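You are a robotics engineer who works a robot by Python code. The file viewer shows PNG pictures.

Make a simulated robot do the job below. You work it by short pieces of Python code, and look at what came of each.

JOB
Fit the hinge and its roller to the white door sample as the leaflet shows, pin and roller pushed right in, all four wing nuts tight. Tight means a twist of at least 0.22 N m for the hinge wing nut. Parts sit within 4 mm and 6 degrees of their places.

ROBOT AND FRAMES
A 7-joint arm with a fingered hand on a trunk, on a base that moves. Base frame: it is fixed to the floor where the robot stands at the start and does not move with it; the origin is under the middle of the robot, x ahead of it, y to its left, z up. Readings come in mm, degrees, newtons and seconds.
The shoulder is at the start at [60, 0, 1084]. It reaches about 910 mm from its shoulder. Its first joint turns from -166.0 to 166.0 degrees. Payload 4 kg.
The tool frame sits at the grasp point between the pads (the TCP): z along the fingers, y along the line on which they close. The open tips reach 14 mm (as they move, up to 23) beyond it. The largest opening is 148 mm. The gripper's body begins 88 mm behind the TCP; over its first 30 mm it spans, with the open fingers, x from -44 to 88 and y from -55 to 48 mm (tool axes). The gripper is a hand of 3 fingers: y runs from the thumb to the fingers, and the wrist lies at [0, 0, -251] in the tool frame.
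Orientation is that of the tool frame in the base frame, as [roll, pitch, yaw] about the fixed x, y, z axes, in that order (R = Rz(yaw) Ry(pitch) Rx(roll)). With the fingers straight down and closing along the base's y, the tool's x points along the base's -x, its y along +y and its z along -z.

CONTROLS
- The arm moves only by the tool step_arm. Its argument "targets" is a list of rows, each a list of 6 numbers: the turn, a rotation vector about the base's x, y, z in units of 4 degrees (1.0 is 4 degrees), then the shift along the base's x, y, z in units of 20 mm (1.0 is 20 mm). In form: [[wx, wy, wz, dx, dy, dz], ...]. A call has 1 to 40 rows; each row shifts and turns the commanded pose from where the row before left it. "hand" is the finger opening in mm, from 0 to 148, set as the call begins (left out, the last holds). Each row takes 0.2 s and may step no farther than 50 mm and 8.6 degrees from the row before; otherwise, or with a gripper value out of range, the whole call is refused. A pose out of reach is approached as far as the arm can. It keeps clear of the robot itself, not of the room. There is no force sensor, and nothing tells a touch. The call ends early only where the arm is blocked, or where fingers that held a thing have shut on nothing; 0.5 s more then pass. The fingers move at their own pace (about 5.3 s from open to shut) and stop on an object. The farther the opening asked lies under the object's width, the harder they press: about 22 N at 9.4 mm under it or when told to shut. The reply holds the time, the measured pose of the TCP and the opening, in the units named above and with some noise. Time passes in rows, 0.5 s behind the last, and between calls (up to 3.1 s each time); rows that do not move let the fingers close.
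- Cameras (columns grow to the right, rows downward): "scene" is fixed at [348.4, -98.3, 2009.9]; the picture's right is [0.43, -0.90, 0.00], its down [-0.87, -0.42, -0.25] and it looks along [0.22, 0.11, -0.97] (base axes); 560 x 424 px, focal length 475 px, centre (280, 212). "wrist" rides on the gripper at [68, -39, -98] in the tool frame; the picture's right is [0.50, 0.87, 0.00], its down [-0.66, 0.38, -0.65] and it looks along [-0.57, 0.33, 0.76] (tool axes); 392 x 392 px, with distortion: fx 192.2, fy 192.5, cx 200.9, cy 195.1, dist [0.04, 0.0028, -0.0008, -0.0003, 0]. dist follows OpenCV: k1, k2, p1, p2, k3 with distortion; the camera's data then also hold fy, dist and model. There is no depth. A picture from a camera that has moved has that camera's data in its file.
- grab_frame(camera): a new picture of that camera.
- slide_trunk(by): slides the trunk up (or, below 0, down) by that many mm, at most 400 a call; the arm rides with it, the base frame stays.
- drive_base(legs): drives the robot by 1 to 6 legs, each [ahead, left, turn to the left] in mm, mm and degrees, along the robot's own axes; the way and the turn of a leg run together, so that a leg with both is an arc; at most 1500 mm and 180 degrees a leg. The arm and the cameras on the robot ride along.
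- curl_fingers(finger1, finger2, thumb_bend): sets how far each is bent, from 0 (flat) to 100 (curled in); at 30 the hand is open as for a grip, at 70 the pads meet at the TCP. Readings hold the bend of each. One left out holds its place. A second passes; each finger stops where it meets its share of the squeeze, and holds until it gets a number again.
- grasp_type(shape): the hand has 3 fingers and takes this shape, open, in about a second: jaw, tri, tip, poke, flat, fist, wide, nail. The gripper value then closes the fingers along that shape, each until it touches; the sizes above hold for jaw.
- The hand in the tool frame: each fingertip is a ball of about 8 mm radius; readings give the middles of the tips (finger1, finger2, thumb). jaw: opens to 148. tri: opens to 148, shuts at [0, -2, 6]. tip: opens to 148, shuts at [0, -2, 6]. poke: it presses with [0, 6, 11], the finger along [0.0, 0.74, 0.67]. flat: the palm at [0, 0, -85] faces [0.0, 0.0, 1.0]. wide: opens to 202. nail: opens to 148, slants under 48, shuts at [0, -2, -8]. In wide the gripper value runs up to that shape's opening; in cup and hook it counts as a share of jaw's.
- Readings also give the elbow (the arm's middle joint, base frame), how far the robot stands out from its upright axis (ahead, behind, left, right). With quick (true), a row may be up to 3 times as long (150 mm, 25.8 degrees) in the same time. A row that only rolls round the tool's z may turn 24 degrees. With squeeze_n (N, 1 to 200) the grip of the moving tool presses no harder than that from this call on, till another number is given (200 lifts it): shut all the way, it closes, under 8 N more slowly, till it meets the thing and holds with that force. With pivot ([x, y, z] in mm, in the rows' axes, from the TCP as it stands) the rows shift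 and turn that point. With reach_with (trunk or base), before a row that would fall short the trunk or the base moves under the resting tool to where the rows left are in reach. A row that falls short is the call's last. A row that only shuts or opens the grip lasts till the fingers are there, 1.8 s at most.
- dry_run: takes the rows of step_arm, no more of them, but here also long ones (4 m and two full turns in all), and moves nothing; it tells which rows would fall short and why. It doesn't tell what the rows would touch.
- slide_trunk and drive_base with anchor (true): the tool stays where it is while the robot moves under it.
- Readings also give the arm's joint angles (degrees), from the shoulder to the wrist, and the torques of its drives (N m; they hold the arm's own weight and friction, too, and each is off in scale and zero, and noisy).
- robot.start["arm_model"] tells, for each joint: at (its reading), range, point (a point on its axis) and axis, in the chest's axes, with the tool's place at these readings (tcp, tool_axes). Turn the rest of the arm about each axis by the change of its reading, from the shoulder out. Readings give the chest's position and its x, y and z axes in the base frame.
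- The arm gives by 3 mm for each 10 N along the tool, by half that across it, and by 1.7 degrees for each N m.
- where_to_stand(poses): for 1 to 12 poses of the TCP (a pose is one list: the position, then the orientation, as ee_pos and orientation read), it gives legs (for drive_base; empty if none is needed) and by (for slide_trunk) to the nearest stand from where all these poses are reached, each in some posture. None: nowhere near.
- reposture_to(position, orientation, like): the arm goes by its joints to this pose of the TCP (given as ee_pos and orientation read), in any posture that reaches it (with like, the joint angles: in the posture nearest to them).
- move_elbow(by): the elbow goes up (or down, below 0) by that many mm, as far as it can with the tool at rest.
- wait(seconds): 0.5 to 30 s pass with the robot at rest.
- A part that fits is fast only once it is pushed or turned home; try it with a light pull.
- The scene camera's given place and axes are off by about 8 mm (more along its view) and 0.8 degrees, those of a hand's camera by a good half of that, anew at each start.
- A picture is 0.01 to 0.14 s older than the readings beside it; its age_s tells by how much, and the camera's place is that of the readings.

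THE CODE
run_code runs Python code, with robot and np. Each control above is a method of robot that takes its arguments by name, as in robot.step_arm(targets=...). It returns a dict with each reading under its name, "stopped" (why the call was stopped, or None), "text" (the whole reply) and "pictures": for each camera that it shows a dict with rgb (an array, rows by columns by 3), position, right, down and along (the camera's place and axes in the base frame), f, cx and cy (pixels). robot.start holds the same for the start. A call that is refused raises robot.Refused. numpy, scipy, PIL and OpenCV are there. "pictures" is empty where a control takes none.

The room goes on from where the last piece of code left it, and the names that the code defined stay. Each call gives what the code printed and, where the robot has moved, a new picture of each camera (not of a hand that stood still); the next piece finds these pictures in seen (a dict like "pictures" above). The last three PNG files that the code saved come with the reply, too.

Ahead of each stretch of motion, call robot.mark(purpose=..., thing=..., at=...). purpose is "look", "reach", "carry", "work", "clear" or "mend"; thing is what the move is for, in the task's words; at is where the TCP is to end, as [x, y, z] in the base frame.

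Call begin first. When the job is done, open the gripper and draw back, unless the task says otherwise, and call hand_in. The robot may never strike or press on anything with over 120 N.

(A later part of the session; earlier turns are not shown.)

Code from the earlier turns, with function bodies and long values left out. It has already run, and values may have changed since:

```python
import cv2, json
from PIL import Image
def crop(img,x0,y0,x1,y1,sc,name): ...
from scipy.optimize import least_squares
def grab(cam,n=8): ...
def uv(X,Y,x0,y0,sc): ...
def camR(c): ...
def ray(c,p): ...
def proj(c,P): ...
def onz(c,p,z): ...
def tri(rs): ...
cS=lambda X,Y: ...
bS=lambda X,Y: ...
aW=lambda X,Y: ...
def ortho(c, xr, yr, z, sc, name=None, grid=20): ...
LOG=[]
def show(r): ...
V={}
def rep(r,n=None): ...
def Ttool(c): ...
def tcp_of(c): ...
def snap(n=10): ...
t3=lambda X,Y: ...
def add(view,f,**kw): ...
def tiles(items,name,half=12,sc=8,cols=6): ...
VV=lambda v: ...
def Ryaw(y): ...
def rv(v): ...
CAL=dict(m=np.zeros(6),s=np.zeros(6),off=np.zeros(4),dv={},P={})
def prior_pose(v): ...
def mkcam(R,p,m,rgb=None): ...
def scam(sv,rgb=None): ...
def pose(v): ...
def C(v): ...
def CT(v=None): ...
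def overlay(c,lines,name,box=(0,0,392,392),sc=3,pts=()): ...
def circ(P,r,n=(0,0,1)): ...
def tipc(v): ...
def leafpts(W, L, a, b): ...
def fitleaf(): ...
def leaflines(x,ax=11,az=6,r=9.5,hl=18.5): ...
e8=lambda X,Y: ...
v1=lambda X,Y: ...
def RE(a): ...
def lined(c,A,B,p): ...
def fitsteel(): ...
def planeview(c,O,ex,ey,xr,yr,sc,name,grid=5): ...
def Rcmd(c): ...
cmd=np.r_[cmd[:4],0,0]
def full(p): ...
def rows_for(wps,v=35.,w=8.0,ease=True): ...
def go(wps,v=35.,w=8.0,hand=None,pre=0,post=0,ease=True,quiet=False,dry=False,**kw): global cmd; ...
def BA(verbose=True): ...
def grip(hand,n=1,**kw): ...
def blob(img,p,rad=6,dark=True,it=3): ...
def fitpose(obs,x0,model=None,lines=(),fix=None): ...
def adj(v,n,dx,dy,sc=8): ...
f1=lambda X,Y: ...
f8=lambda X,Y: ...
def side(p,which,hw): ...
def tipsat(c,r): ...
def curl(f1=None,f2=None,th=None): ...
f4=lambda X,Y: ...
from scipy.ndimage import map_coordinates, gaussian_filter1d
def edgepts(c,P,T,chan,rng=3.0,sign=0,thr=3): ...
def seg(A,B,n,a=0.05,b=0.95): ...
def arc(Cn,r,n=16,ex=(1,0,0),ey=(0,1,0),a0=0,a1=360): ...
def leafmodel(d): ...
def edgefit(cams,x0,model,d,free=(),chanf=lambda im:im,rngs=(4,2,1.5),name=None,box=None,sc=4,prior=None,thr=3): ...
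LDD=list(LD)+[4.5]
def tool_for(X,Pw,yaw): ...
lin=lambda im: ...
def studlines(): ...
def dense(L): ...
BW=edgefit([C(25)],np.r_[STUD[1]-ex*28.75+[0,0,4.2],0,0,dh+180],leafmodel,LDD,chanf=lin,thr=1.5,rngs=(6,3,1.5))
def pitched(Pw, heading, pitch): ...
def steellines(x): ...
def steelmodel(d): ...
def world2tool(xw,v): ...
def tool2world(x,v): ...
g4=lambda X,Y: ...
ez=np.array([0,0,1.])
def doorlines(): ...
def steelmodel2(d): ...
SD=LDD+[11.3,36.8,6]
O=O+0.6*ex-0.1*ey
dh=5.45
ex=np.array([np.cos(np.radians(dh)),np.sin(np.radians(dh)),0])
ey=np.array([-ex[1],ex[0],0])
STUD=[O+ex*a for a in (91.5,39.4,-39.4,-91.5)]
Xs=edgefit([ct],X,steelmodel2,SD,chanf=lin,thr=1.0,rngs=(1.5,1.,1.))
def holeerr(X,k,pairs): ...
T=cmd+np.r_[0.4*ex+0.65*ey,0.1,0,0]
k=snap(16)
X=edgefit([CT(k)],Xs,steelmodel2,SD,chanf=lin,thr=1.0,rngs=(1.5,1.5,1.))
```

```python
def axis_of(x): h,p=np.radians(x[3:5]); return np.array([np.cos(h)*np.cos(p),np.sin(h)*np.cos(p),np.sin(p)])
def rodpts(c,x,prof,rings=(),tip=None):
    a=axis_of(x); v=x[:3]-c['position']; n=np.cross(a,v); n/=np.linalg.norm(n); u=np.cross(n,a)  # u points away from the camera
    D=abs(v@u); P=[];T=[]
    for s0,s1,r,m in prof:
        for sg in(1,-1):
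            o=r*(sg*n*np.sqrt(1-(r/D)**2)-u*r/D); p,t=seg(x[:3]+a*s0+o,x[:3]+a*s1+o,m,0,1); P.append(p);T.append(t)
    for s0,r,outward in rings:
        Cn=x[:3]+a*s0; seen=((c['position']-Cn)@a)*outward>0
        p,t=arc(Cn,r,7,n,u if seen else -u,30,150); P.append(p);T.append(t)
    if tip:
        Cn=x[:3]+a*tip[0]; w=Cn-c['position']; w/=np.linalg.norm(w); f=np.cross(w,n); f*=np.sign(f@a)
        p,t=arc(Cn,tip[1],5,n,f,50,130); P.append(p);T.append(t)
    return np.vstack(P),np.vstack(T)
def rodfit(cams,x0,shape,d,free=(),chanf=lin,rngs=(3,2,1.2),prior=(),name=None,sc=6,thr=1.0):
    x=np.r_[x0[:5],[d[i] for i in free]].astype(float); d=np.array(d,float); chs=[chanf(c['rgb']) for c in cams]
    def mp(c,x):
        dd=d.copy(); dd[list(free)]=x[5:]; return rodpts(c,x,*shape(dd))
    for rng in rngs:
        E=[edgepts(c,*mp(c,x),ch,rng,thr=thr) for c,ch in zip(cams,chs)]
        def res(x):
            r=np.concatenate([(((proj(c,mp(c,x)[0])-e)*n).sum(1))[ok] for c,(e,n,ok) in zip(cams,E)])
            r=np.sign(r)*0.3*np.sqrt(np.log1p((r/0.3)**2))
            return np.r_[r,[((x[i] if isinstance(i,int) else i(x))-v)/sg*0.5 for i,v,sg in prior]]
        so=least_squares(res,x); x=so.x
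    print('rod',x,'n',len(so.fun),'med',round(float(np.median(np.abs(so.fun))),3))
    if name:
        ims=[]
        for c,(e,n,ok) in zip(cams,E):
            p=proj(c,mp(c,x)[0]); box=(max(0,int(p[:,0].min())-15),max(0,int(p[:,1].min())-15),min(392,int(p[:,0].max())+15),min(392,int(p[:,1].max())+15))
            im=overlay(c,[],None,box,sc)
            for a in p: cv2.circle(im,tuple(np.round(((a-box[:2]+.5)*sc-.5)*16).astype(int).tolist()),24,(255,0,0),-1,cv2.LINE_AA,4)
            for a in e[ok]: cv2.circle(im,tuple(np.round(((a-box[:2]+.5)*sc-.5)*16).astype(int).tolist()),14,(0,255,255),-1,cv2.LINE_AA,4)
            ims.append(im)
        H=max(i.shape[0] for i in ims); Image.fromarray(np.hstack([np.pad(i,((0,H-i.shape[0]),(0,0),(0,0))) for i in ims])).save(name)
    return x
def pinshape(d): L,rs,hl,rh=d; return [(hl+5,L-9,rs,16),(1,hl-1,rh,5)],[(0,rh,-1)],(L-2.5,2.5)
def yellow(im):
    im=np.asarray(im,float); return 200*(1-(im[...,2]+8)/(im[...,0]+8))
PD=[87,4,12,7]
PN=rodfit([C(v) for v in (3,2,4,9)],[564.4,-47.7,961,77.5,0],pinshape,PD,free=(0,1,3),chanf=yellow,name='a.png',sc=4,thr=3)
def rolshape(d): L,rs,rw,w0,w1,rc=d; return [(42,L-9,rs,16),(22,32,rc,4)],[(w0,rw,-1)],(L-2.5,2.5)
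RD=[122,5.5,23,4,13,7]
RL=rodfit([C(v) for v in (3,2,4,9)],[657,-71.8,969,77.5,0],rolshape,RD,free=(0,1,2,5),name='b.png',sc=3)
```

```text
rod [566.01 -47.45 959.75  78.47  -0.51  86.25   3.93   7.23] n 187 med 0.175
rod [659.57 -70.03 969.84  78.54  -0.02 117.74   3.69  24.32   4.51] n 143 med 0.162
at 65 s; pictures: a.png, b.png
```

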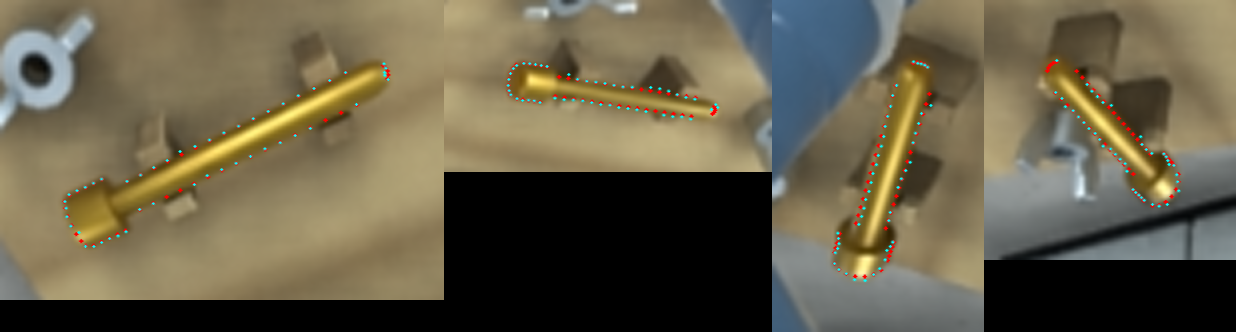

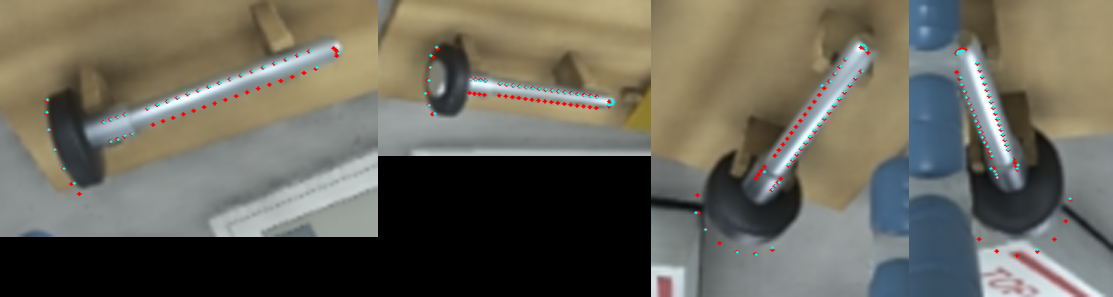

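```python
robot.mark(purpose='clear',thing='steel hinge leaf',at=[545,-338,1045])
curl(th=46)
Rg=Rcmd(cmd); aP=axis_of(np.r_[PN[:4],0])
GP=np.r_[PN[:3]+aP*40,PN[3]+90,0,0]; GP[2]=959.4+6; GP-=CAL['off']
robot.mark(purpose='reach',thing='hinge pin',at=[float(a) for a in GP[:3]])
go([np.r_[cmd[:3]+Rg@[0,6.5,-4],cmd[3:]],np.r_[cmd[:3]+Rg@[0,8,-30],cmd[3:]]],v=10,squeeze_n=12); k=snap(16)
crop(V[k]['rgb'],60,0,340,280,4,'a.png')
go([[555,-200,1040,130,0,8],GP+[-1,-12,42,-3,0,0],GP+[0,0,25,0,0,0]]); k=snap(16)
PN2=rodfit([C(v) for v in (k,3,4,9)],PN,pinshape,PD,free=(0,1,3),chanf=yellow,name='b.png',sc=4,thr=3)
crop(V[k]['rgb'],60,0,340,280,4,'c.png')
```

```text
rows None t 66.0 stop None 
 cmd [ 525.78 -342.   1004.05   95.64   -2.21   21.96] ee [526.1, -343.2, 1005.6] [-157.7, 0.1, 95.4] gap 37.5 bend [57.0, 58.0, 60.0] 
 tips [[27.2, 16.2, 6.3], [-26.8, 16.0, 5.7], [-0.8, -27.9, 6.9]] 
 q [33.0, 38.9, 4.1, 73.1, -15.2, 86.8, -31.6] tau [1.04, -24.09, -0.52, -7.85, -0.67, 0.65, -0.04]
rows 5 t 67.5 stop None 
 cmd [ 544.37 -340.15 1028.84   95.64   -2.21   21.96] ee [543.0, -339.5, 1028.3] [-157.7, 0.1, 95.4] gap 58.0 bend [57.0, 58.0, 46.0] 
 tips [[26.8, 15.8, 5.8], [-27.4, 14.3, 6.3], [0.2, -51.1, 5.6]] 
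 q [31.7, 40.7, 4.2, 65.8, -15.0, 92.4, -31.8] tau [0.06, -24.29, 0.2, -9.15, -0.25, 0.28, -0.06]
view 34
rows 13 t 70.6 stop None 
 cmd [573.7   -8.32 990.46 168.54   0.     0.  ] ee [573.4, -6.6, 989.1] [-179.9, 0.0, 168.5] gap 58.0 bend [57.0, 58.0, 46.0] 
 tips [[26.8, 15.8, 5.8], [-27.4, 14.3, 6.3], [0.2, -51.1, 5.6]] 
 q [19.0, 21.0, 30.5, 105.4, -12.7, 56.8, -61.7] tau [0.52, -17.33, 1.74, -8.07, 0.13, 0.1, -0.06]
view 35
rod [566.3  -47.64 959.64  78.73  -0.17  86.75   3.76   7.46] n 184 med 0.203
at 71 s; pictures: scene, wrist, a.png, b.png, c.png
```

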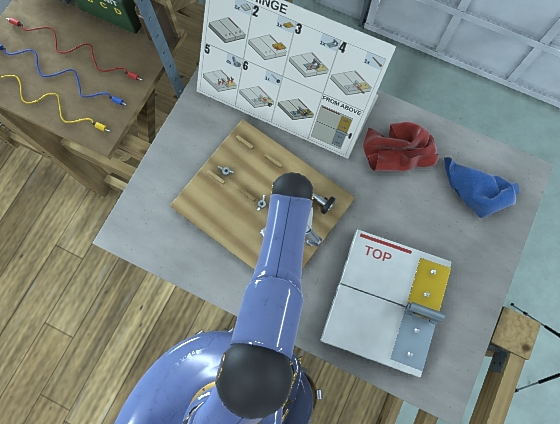

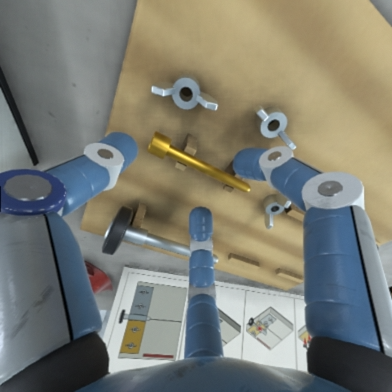

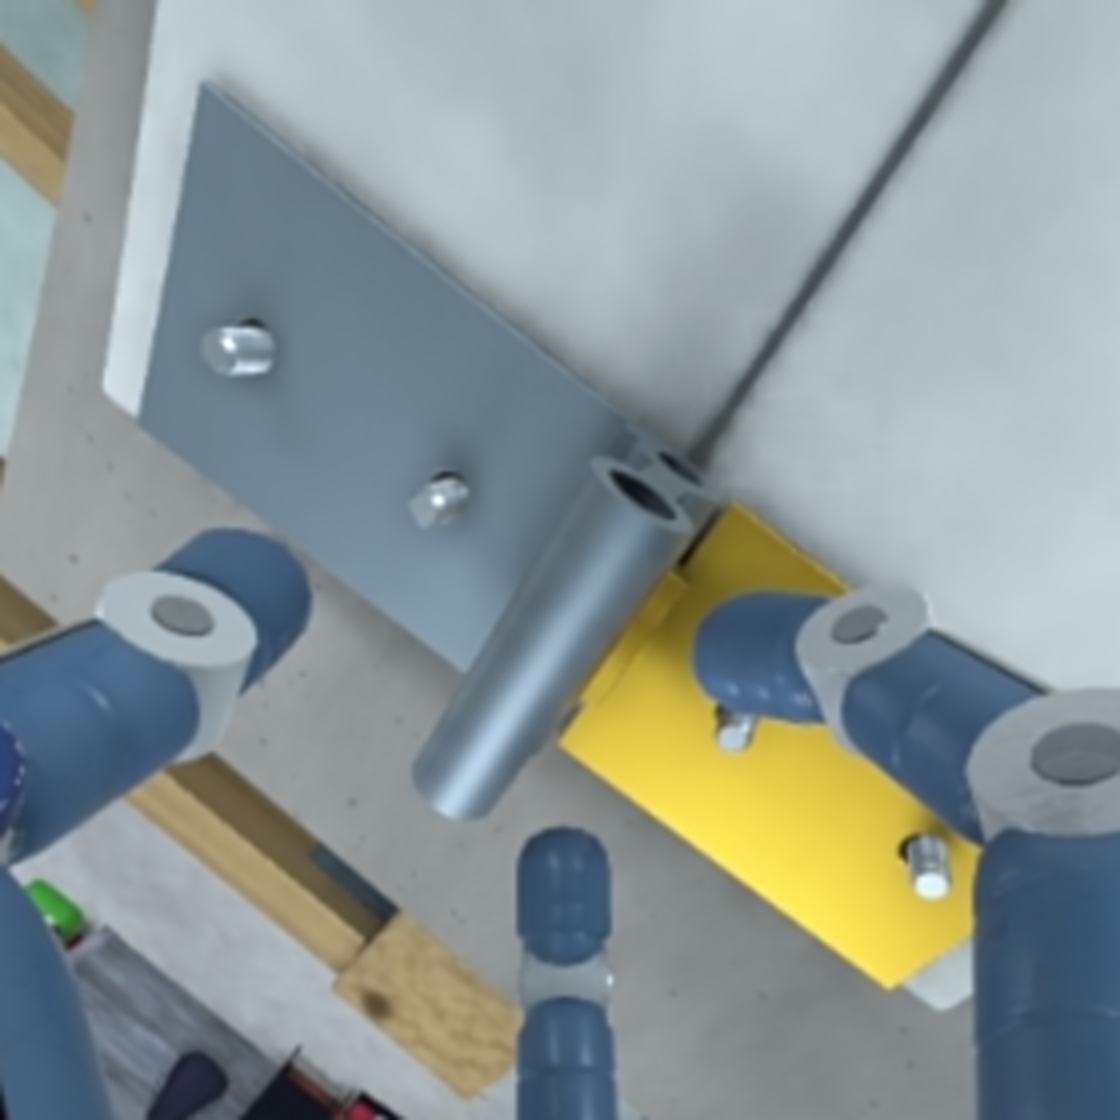

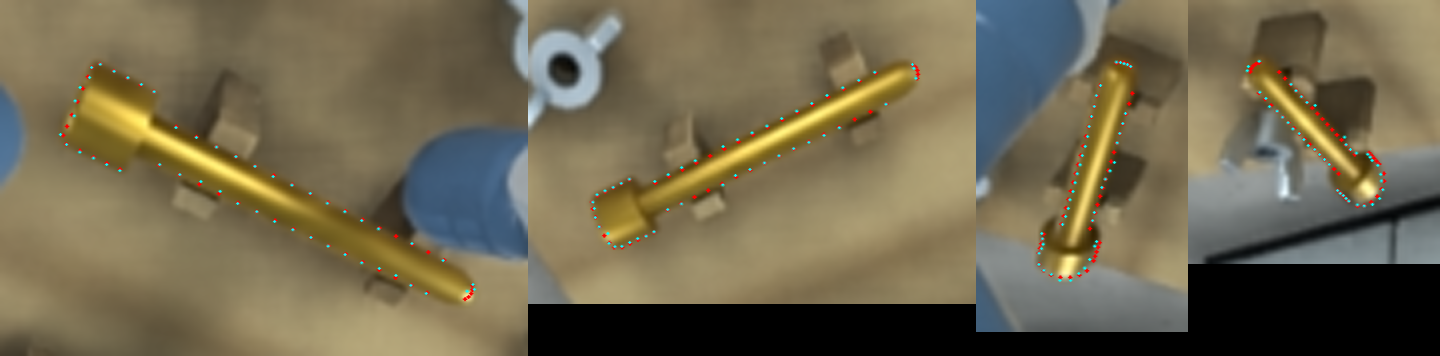

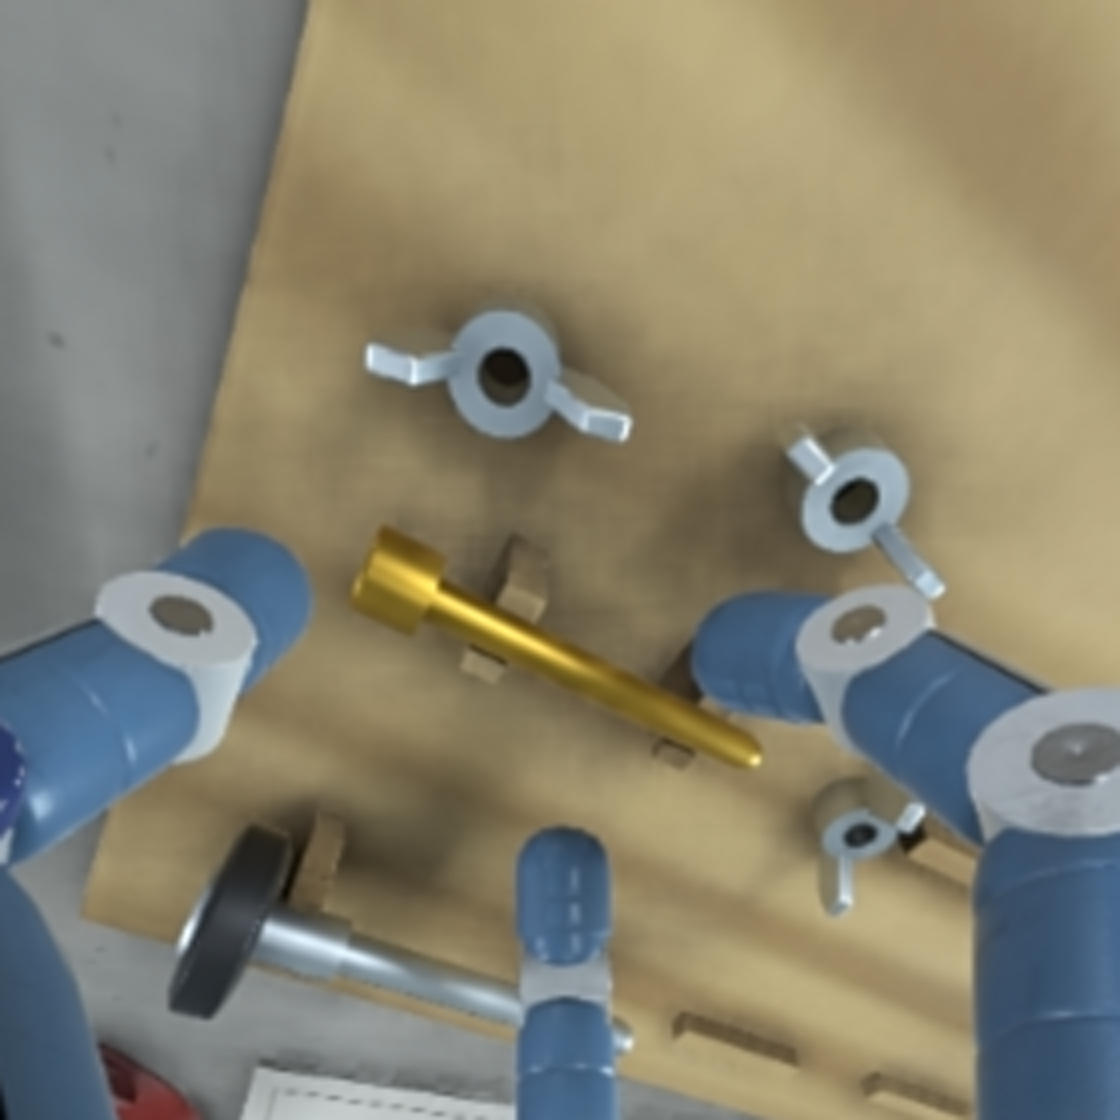

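```python
PN=PN2; PD=[86.6,3.85,12,7.3]
GP[:3]+=[0.25,-0.2,0.1]; GP[3]+=0.15
go(GP,v=12); kpre=snap(16)
curl(74,74,50.5); r=robot.wait(seconds=0.8); r['cmd']=cmd.copy(); LOG.append(r); rep(r)
k=snap(16); V[k]['touch']=True
crop(V[kpre]['rgb'],100,100,310,260,5,'a.png'); crop(V[k]['rgb'],100,100,310,260,5,'b.png')
```

```text
rows 3 t 71.6 stop None 
 cmd [573.95  -8.52 965.56 168.69   0.     0.  ] ee [572.9, -8.0, 964.8] [-179.9, 0.0, 168.4] gap 58.0 bend [57.0, 58.0, 46.0] 
 tips [[26.8, 15.8, 5.8], [-27.4, 14.3, 6.3], [0.2, -51.1, 5.6]] 
 q [18.2, 23.2, 29.6, 107.1, -14.2, 53.2, -60.5] tau [-0.47, -16.7, 1.23, -8.08, -0.08, -0.02, 0.0]
view 36
rows None t 72.9 stop None 
 cmd [573.95  -8.52 965.56 168.69   0.     0.  ] ee [573.2, -7.9, 964.8] [180.0, 0.0, 168.4] gap 38.1 bend [68.0, 67.0, 50.0] 
 tips [[11.1, 6.0, 5.1], [-11.4, 7.4, 5.4], [0.1, -44.7, 6.1]] 
 q [18.2, 23.2, 29.6, 107.1, -14.2, 53.1, -60.4] tau [-0.05, -17.22, 1.61, -8.08, 0.02, 0.0, -0.01]
rows None t 73.7 stop None 
 cmd [573.95  -8.52 965.56 168.69   0.     0.  ] ee [573.2, -8.0, 964.8] [-179.9, 0.0, 168.4] gap 35.8 bend [69.0, 69.0, 51.0] 
 tips [[10.0, 5.4, 5.0], [-10.2, 5.5, 4.8], [0.1, -44.7, 6.1]] 
 q [18.2, 23.2, 29.6, 107.1, -14.2, 53.2, -60.4] tau [-0.22, -17.71, 1.75, -8.16, 0.14, 0.06, 0.0]
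view 37
at 74 s; pictures: scene, wrist, a.png, b.png
```

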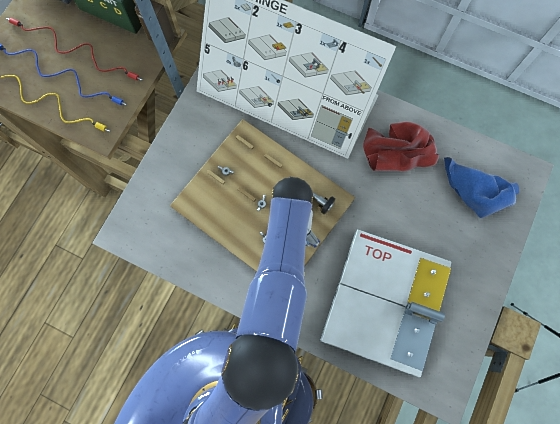

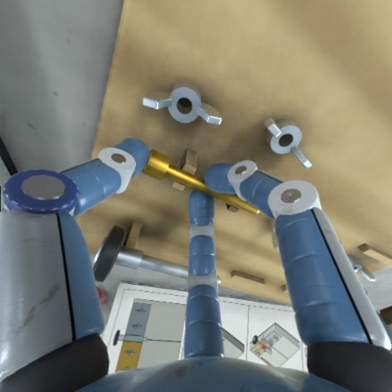

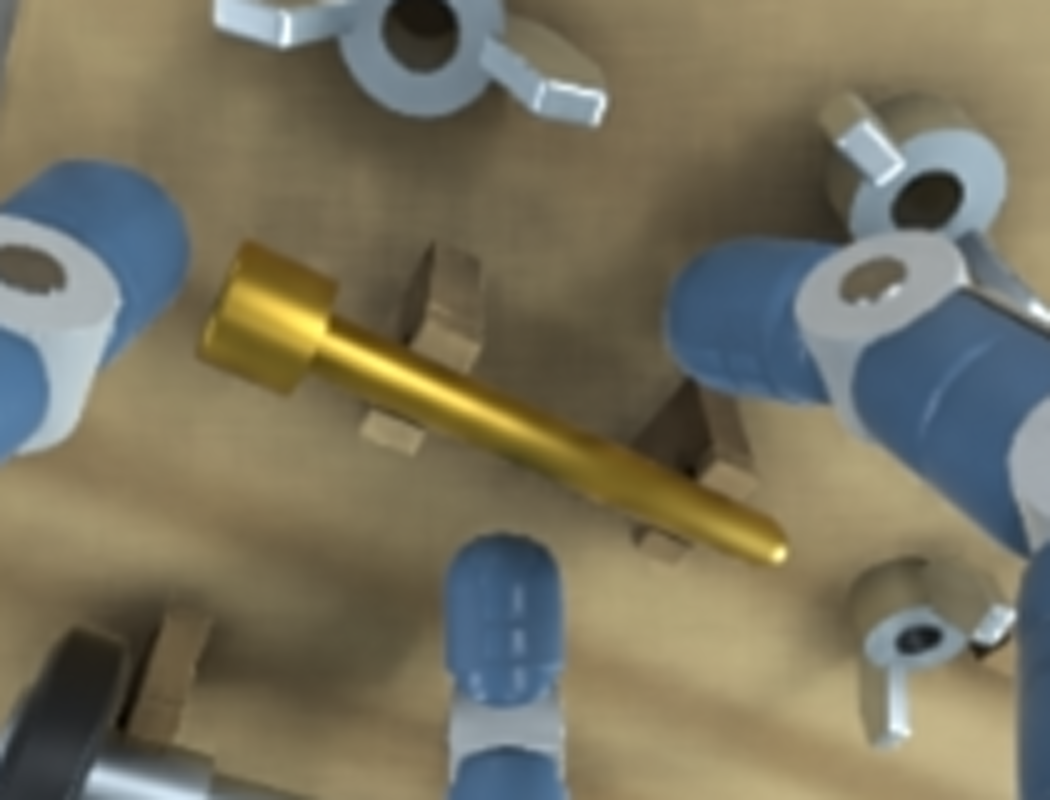

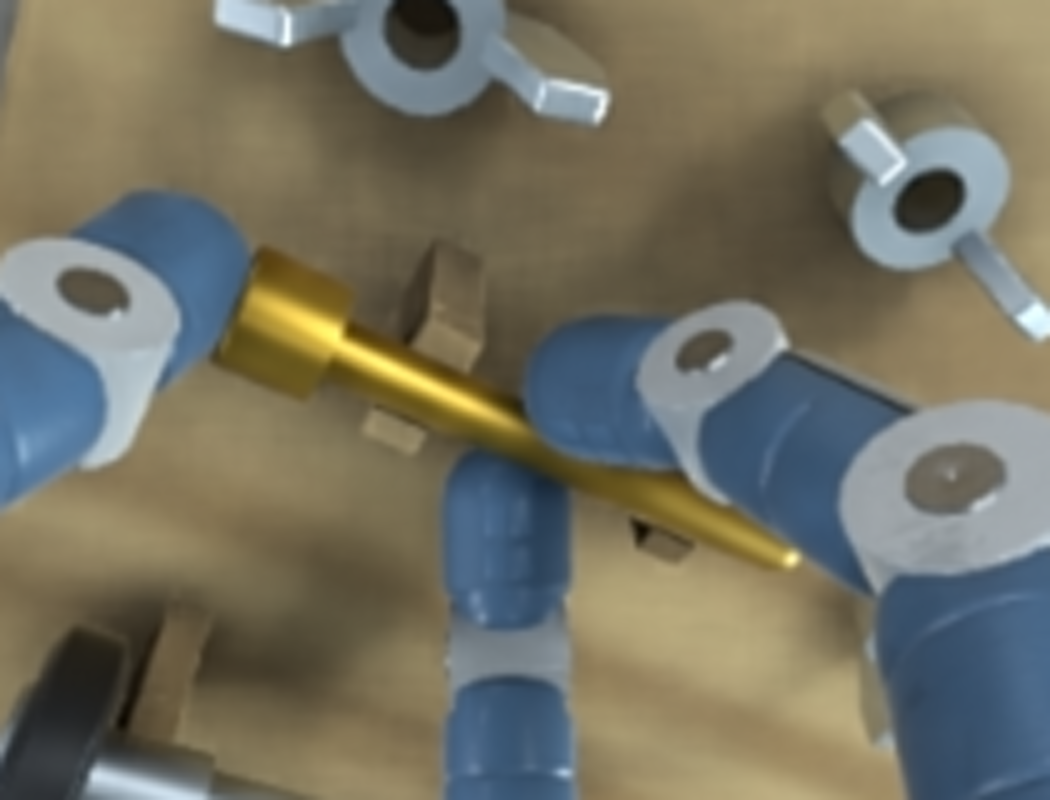

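```python
curl(th=52.2)
robot.mark(purpose='carry',thing='hinge pin',at=[534,-395,984])
go(cmd+[0,0,14,0,0,0],v=6); k=snap(16); V[k]['touch']=True
def rod2tool(x,v):
    Rt,pt=pose(v); a=Rt.T@axis_of(x); return np.r_[Rt.T@(x[:3]-pt),np.degrees(np.arctan2(a[1],a[0])),np.degrees(np.arcsin(a[2]))]
def rod2world(x,v):
    Rt,pt=pose(v); a=Rt@axis_of(x); return np.r_[pt+Rt@x[:3],np.degrees(np.arctan2(a[1],a[0])),np.degrees(np.arcsin(a[2]))]
x36=rod2tool(PN,36); print(x36)
x36f=rodfit([CT(36)],x36,pinshape,PD,free=(0,1,3),chanf=yellow,thr=3,prior=[(2,x36[2],.1),(4,0,.05)])
PD=[x36f[5],x36f[6],12,x36f[7]]
XP=rodfit([CT(k)],x36f+[0,2,0,0,0,0,0,0],pinshape,PD,chanf=yellow,thr=3,rngs=(5,3,1.5),name='a.png',sc=8)
```

```text
rows None t 74.5 stop None 
 cmd [573.95  -8.52 965.56 168.69   0.     0.  ] ee [573.2, -7.9, 964.8] [180.0, 0.0, 168.4] gap 28.2 bend [68.0, 68.0, 54.0] 
 tips [[10.3, 6.3, 5.1], [-9.6, 6.2, 5.2], [0.3, -36.3, 5.1]] 
 q [18.2, 23.2, 29.6, 107.1, -14.1, 53.1, -60.5] tau [-0.13, -17.32, 1.66, -8.05, 0.07, 0.0, -0.03]
rows 3 t 75.4 stop None 
 cmd [573.95  -8.52 979.56 168.69   0.     0.  ] ee [573.7, -8.6, 981.3] [180.0, 0.1, 168.4] gap 27.6 bend [68.0, 68.0, 54.0] 
 tips [[10.3, 6.3, 5.1], [-9.6, 6.2, 5.2], [-0.1, -34.9, 4.2]] 
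 q [18.7, 21.8, 30.0, 106.2, -13.2, 55.3, -61.4] tau [-0.19, -16.61, 1.55, -8.74, 0.02, 0.07, -0.04]
view 38
[ -0.48 -40.09   5.76  89.58   0.1 ]
rod [ -0.06 -40.46   5.76  89.6    0.    85.55   3.71   7.64] n 49 med 0.107
rod [ -0.99 -34.54   5.26  90.95   3.68] n 40 med 0.188
at 75 s; pictures: scene, wrist, a.png
```

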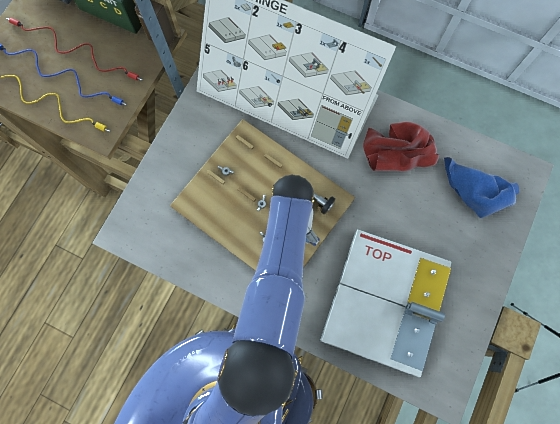

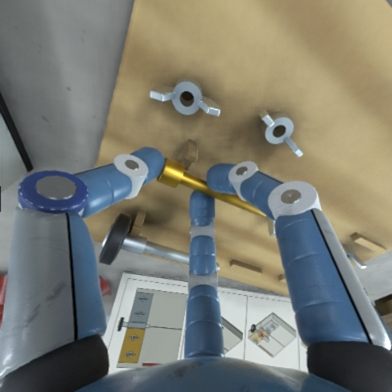

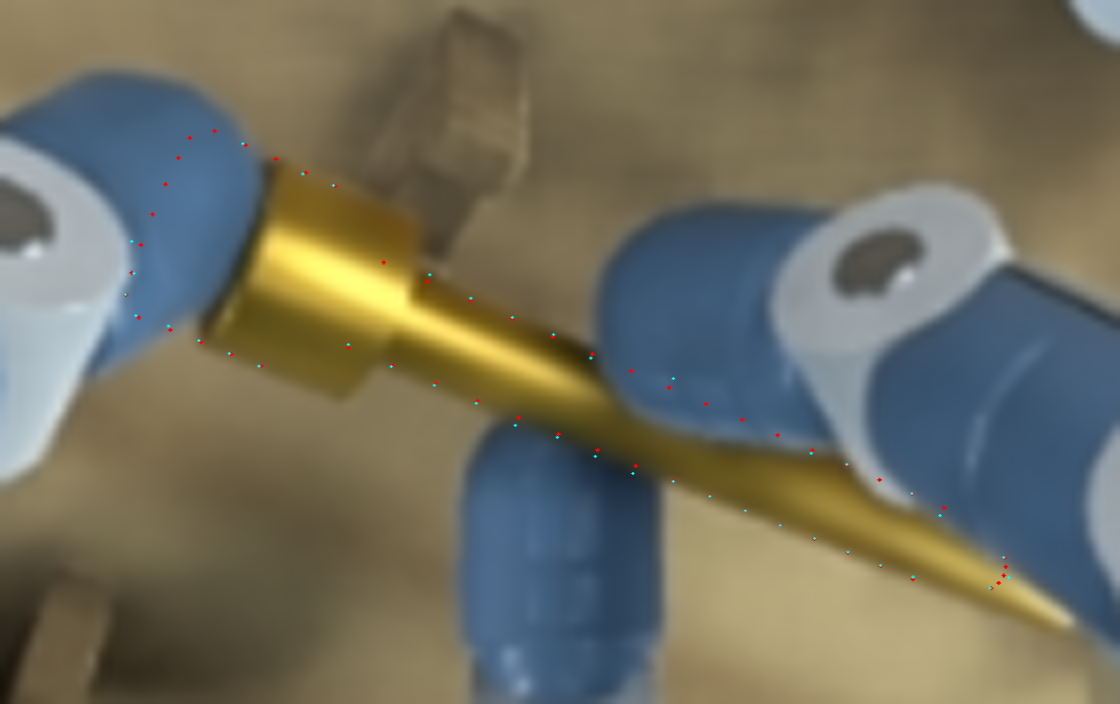

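```python
def brassmask(c,P,T,inward):
    pass
def pinfit(v,x0,name='a.png',extra=(),sgx=(0.5,0.3),smax=76):
    c=CT(v); ch=yellow(c['rgb']); x=np.array(x0[:5],float)
    def mp(x):
        P,T=rodpts(c,x,[(14,smax,PD[1],30),(1.5,10.5,PD[3],6)],[(11.8,PD[3],1)])
        ss=np.linspace(14,smax,30); p=proj(c,P); up=p[:30,1].mean()<p[30:60,1].mean()
        m1=ss<27; m2=(ss<24)|(ss>43)
        m=np.r_[m1 if up else m2,m2 if up else m1,np.ones(12,bool),[1,0,0,0,0,0,1]].astype(bool)
        return P[m],T[m]
    tp=np.array(V[v]['r']['fingertips']); 
    for rng in (4,2,1.5):
        e,n,ok=edgepts(c,*mp(x),ch,rng,thr=3)
        def res(x):
            r=((proj(c,mp(x)[0])-e)*n).sum(1)[ok]; r=np.sign(r)*0.3*np.sqrt(np.log1p((r/0.3)**2)); a=axis_of(x)
            return np.r_[r,0.8*x[0]/sgx[0],0.8*(x[0]+a[0]*34-0.25)/sgx[1],0.3*(x[1]-tp[2,1]-6.6)/0.7]
        so=least_squares(res,x); x=so.x
    print('pin',x,'tip',x[:3]+axis_of(x)*PD[0],'pinch',x[:3]+axis_of(x)*34,'med',np.median(np.abs(so.fun)))
    box=(140,135,300,240); sc=7; im=overlay(c,[],None,box,sc,pts=[x[:3]+axis_of(x)*PD[0]])
    for a in proj(c,mp(x)[0]): cv2.circle(im,tuple(np.round(((a-box[:2]+.5)*sc-.5)*16).astype(int).tolist()),24,(255,0,0),-1,cv2.LINE_AA,4)
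    for a in e[ok]: cv2.circle(im,tuple(np.round(((a-box[:2]+.5)*sc-.5)*16).astype(int).tolist()),14,(0,255,255),-1,cv2.LINE_AA,4)
    Image.fromarray(im).save(name); return x
XP=pinfit(38,[0,-28.3,4.5,90,2])
# hinge bore from the picture after the release
SWD=edgefit([C(34)],np.r_[STUD[2]+ex*28.7+ez*4.2,0,0,dh],steelmodel2,SD,chanf=lin,thr=1.0,rngs=(2.5,1.5,1.),prior=[(2,971.2,.2),(3,0,.05),(4,0,.05)],free=(5,6))
BWD=edgefit([C(34)],BW,leafmodel,LDD,chanf=yellow,thr=3,rngs=(2.5,1.5,1.),prior=[(2,971.2,.2),(3,0,.05),(4,0,.05)])
for w in (SWD,BWD): print((w[:3]-O)@ex,(w[:3]-O)@ey)
planeview(C(34),O+ez*17,ex,ey,(-110,110),(-20,20),6,'b.png',10)
R_=RE([0,0,SWD[5]]); planeview(C(34),SWD[:3]+R_@[0,34.4,0],R_[:,0],ez,(-10,30),(-10,50),12,'c.png');
```

```text
pin [ -0.08 -28.68   4.08  89.45   1.94] tip [ 0.75 56.82  6.97] pinch [0.25 5.3  5.23] med 0.0986236604931869
fit [ 517.22 -341.81  971.18   -0.     -0.      5.39   10.94   35.98] n 91 med 0.171
fit [ 538.78 -341.71  971.3    -0.      0.01  185.42] n 58 med 0.1
-11.836787865995346 0.2417441638844675
9.636952900969668 -1.7069120849744086
at 75 s; pictures: a.png, b.png, c.png
```

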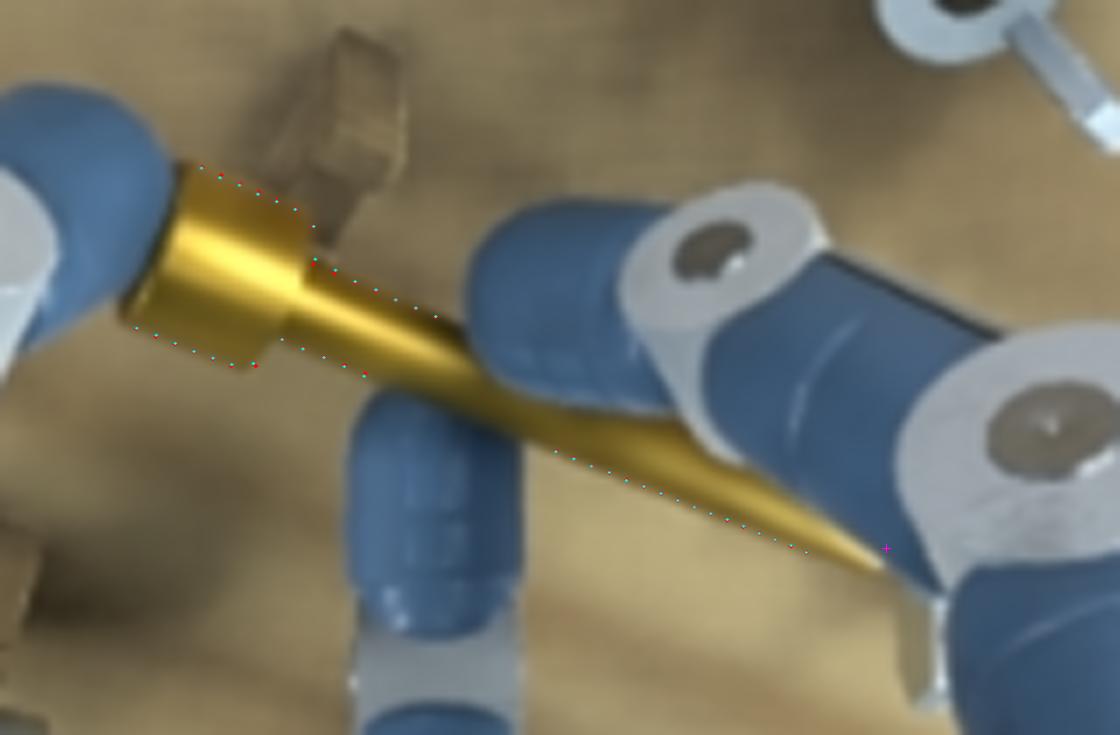

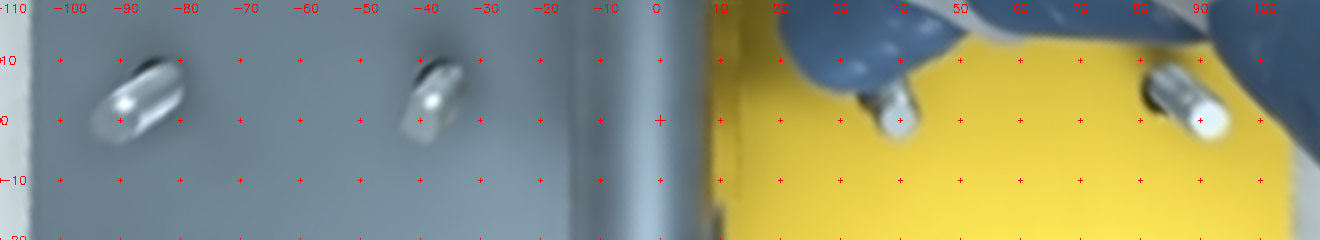

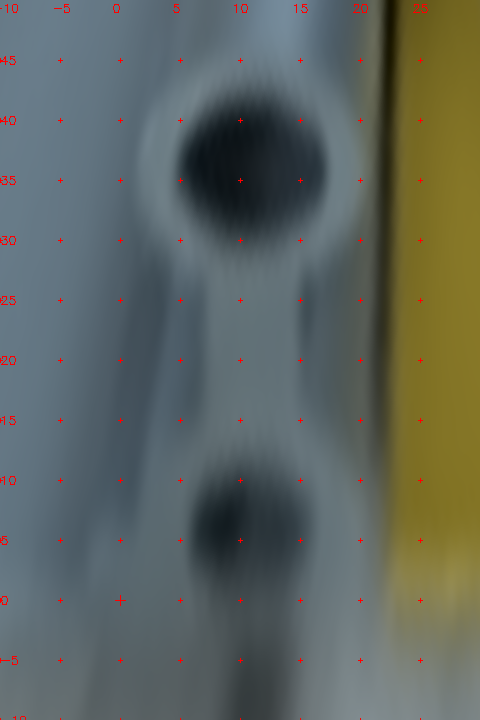

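```python
def tool_for_rod(x,L,Ptip,heading,pitch=0.):
    a=axis_of(x); b=axis_of(np.r_[0,0,0,heading,pitch]); y=heading+x[3]
    R0_=Ryaw(y); a0=R0_@a; t=np.cross(a0,b); t=np.degrees(t*np.arcsin(np.linalg.norm(t))/max(np.linalg.norm(t),1e-9))
    c=np.r_[0,0,0,y,t[:2]]; c[:3]=Ptip-Rcmd(c)@(x[:3]+a*L); return c
BORE=O-0.9*ex-34.2*ey; BORE[2]=977.4; hd=95.4
im=overlay(CT(38),[],None)
cands=[tool_for_rod(XP,PD[0],BORE+ex*a+ey*b+ez*h,hd) for a,b,h in [(0,-4,0),(-15,-6,4),(-25,-8,10),(-30,-5,20),(-20,-12,5),(-35,-12,10)]]
for i,c in enumerate(cands):
    cc=mkcam(Rcmd(c),np.array(c[:3]),CAL['m']); print(c)
    for j,p in enumerate(proj(cc,[BORE,BORE+ez*29.7])): cv2.putText(im,'+%d'%(i),(int(p[0]*3)-6,int(p[1]*3)+4),0,0.6,(255,0,255*j),2)
Image.fromarray(im).save('a.png')
go([[570,-20,1012,170],[515,-250,1022,180],[490,-410,1015,184.5],cands[2],cands[0]],dry=True)
```

```text
[ 537.33 -435.79  982.45  184.85    1.93    0.18]
[ 522.58 -439.21  986.45  184.85    1.93    0.18]
[ 512.82 -442.15  992.45  184.85    1.93    0.18]
[ 507.56 -439.64 1002.45  184.85    1.93    0.18]
[ 518.18 -445.65  987.45  184.85    1.93    0.18]
[ 503.24 -447.08  992.45  184.85    1.93    0.18]
18 every row is in reach
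fingertips at the last pose, as now bent (base frame): [[526.0, -430.0, 978.0], [546.0, -428.0, 978.0], [540.0, -470.0, 977.0]]
at 75 s; pictures: scene, wrist, a.png
```

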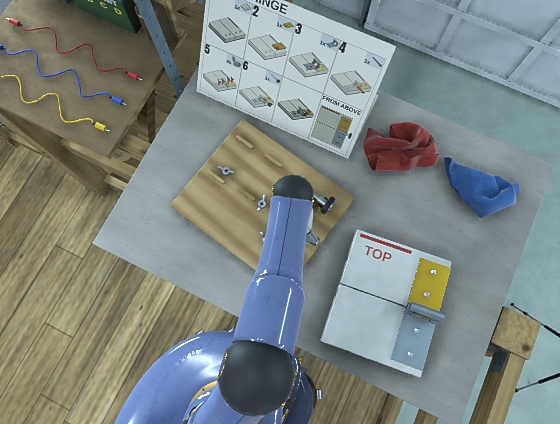

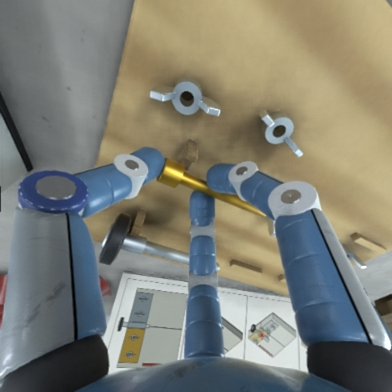

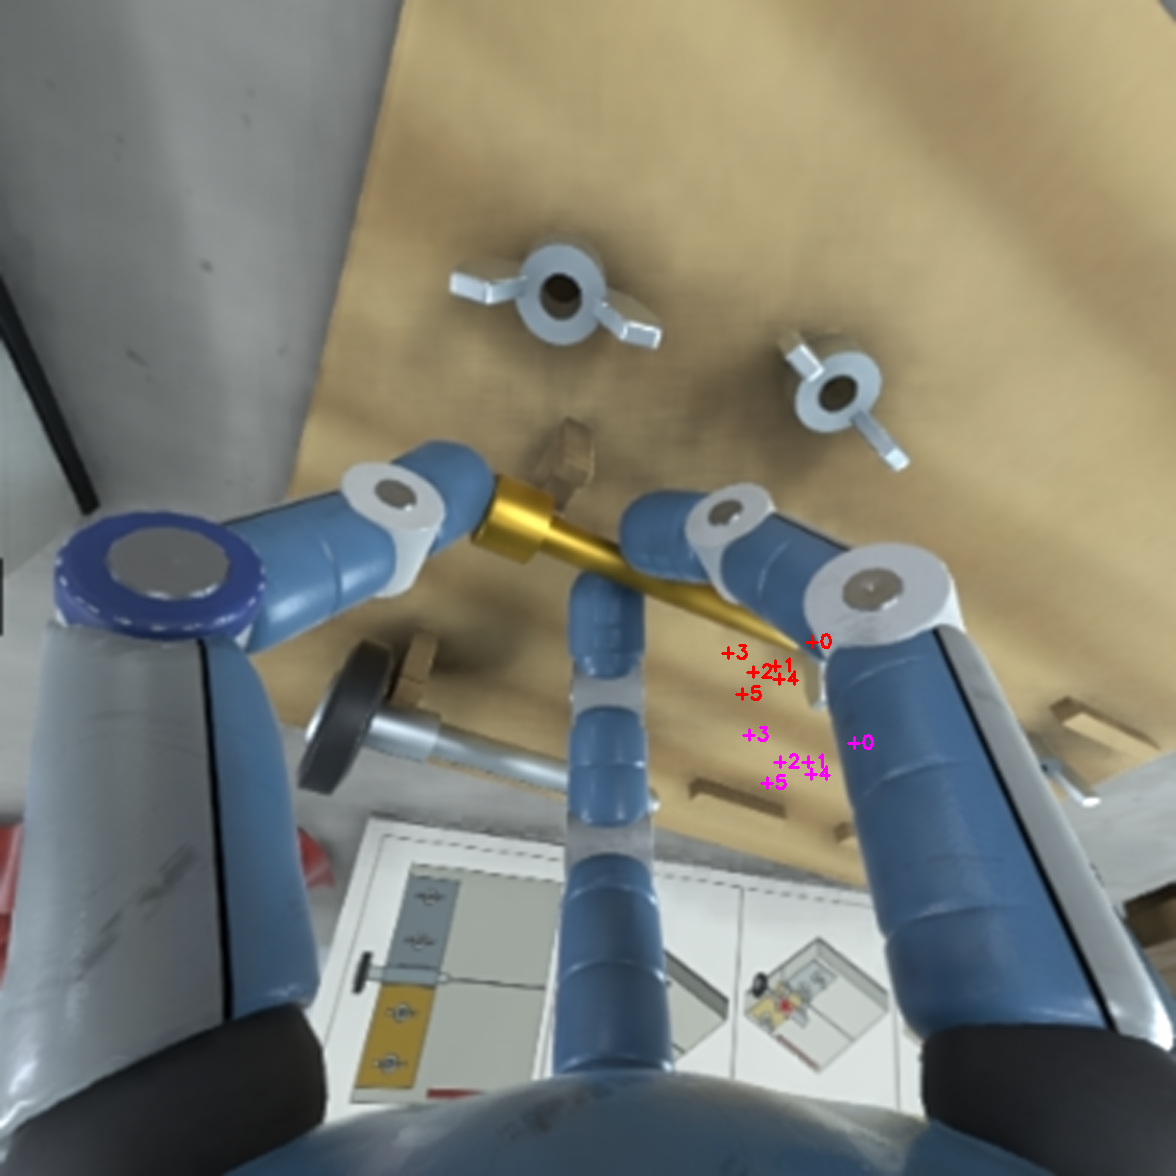

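```python
go([[570,-22,1010,170],[518,-270,1036,180,1,0],[505,-415,1028,184.5,1.8,0],cands[2]],v=32); k=snap(16)
XP=pinfit(k,XP)
overlay(C(k),steellines(SWD)+studlines(),'b.png',(150,120,350,320),5)
planeview(C(k),BORE,ex,ez,(-25,25),(-20,45),12,'c.png');
S3=grab('scene',16)
```

```text
rows 18 t 79.5 stop None 
 cmd [ 512.82 -442.15  992.45  184.85    1.93    0.18] ee [510.6, -444.4, 993.0] [178.1, -0.1, -175.3] gap 27.2 bend [68.0, 68.0, 54.0] 
 tips [[10.3, 6.3, 5.1], [-9.6, 6.2, 5.2], [-0.1, -34.9, 4.2]] 
 q [58.9, 38.0, 18.9, 75.3, -11.0, 70.1, -134.5] tau [-0.32, -24.59, 1.64, -8.85, -0.04, -0.03, -0.01]
view 39
pin [ -0.11 -29.04   4.06  89.41   1.79] tip [ 0.77 56.46  6.73] pinch [0.24 4.94 5.12] med 0.17202328578293924
at 79 s; pictures: scene, wrist, a.png, b.png, c.png
```

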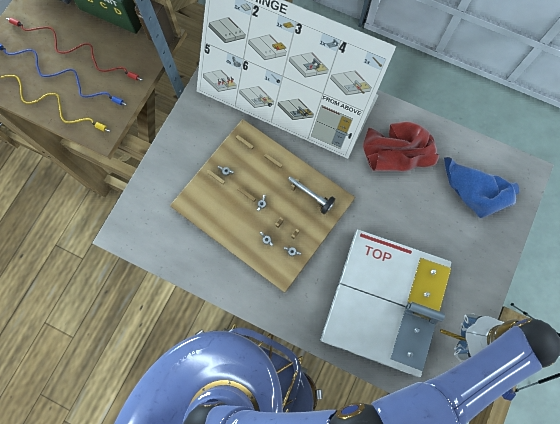

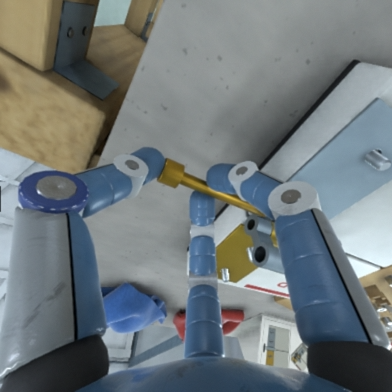

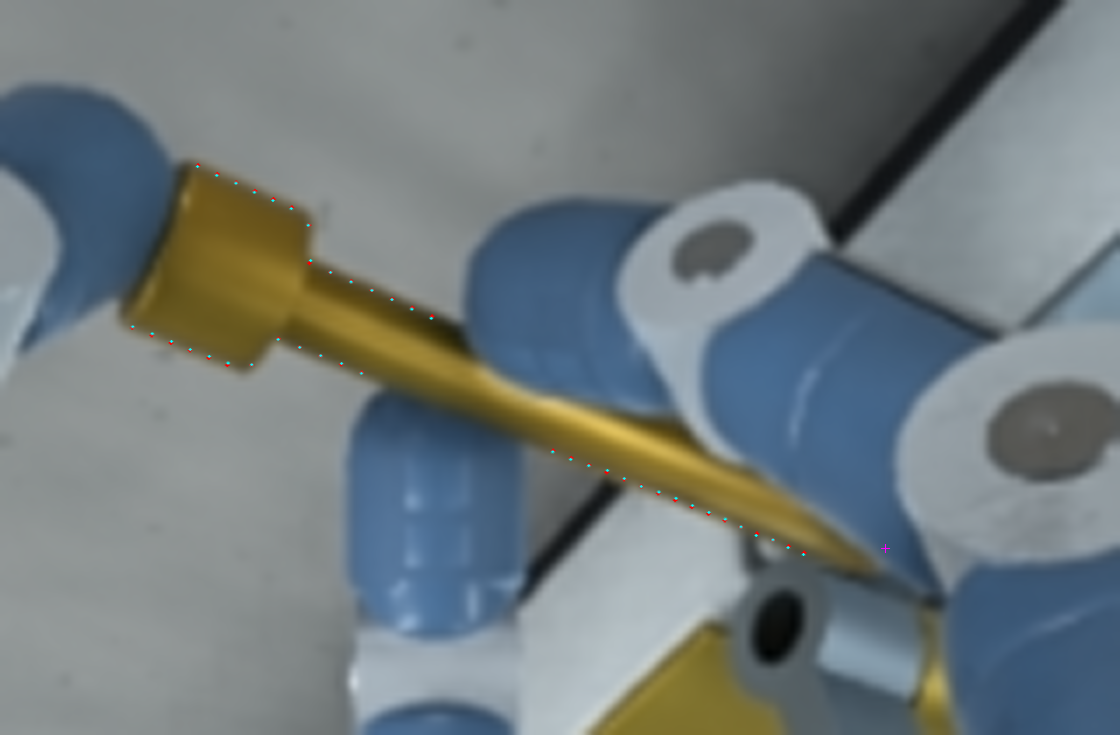

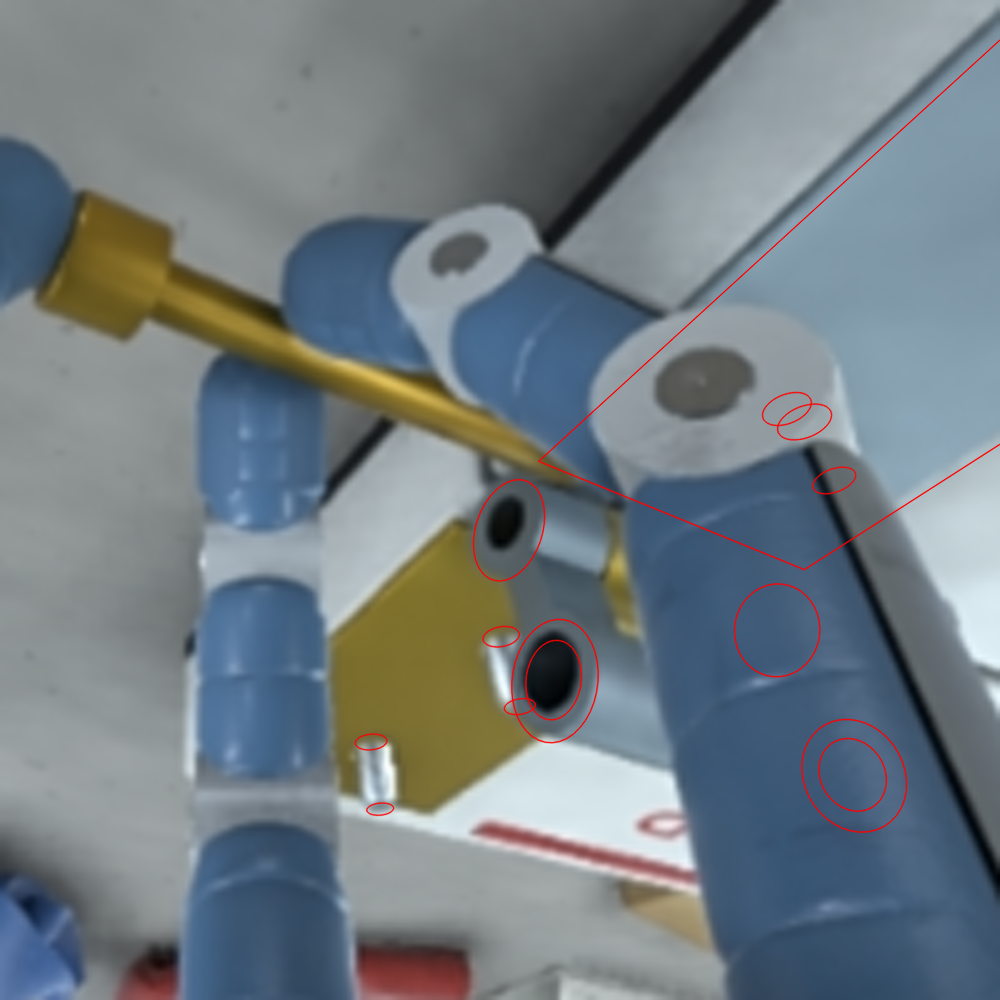

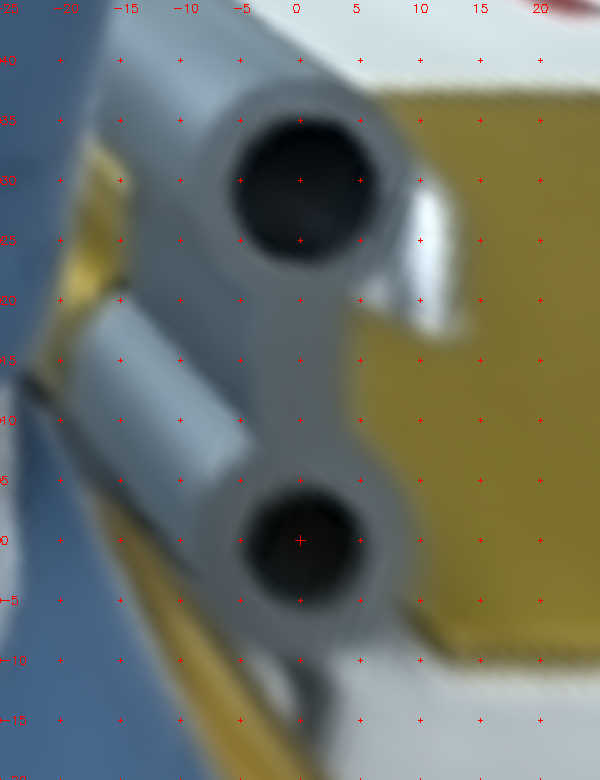

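```python
sc3=scam(CAL['s'],S3['rgb']); xw=rod2world(XP,39); print(xw, pose(39)[1]-cmd[:3])
a=axis_of(xw); n=np.cross(a,ez)
planeview(sc3,xw[:3],n,a,(-20,20),(40,100),12,'a.png')
ch=yellow(S3['rgb']); ls=np.arange(-9,9.1,0.25)
for s_ in (58,64,70,76,80):
    pr=np.mean([map_coordinates(S3['rgb'][...,0]-S3['rgb'][...,2],proj(sc3,xw[:3]+a*(s_+d)+ls[:,None]*n)[:,::-1].T,order=1) for d in (-2,-1,0,1,2)],0); pr-=np.mean([pr[0],pr[-1]]); print(s_,(pr*ls).sum()/pr.sum())
planeview(sc3,O+ez*4,ex,ey,(-135,135),(-50,50),5,'b.png',10);
```

```text
[ 515.2  -471.55  987.81   95.27    0.13] [-0.09 -0.61  0.4 ]
58 -1.3383071553475856
64 -1.3073615333423234
70 -1.3552329406592765
76 -1.386556904454233
80 -1.379132464058602
at 79 s; pictures: a.png, b.png
```

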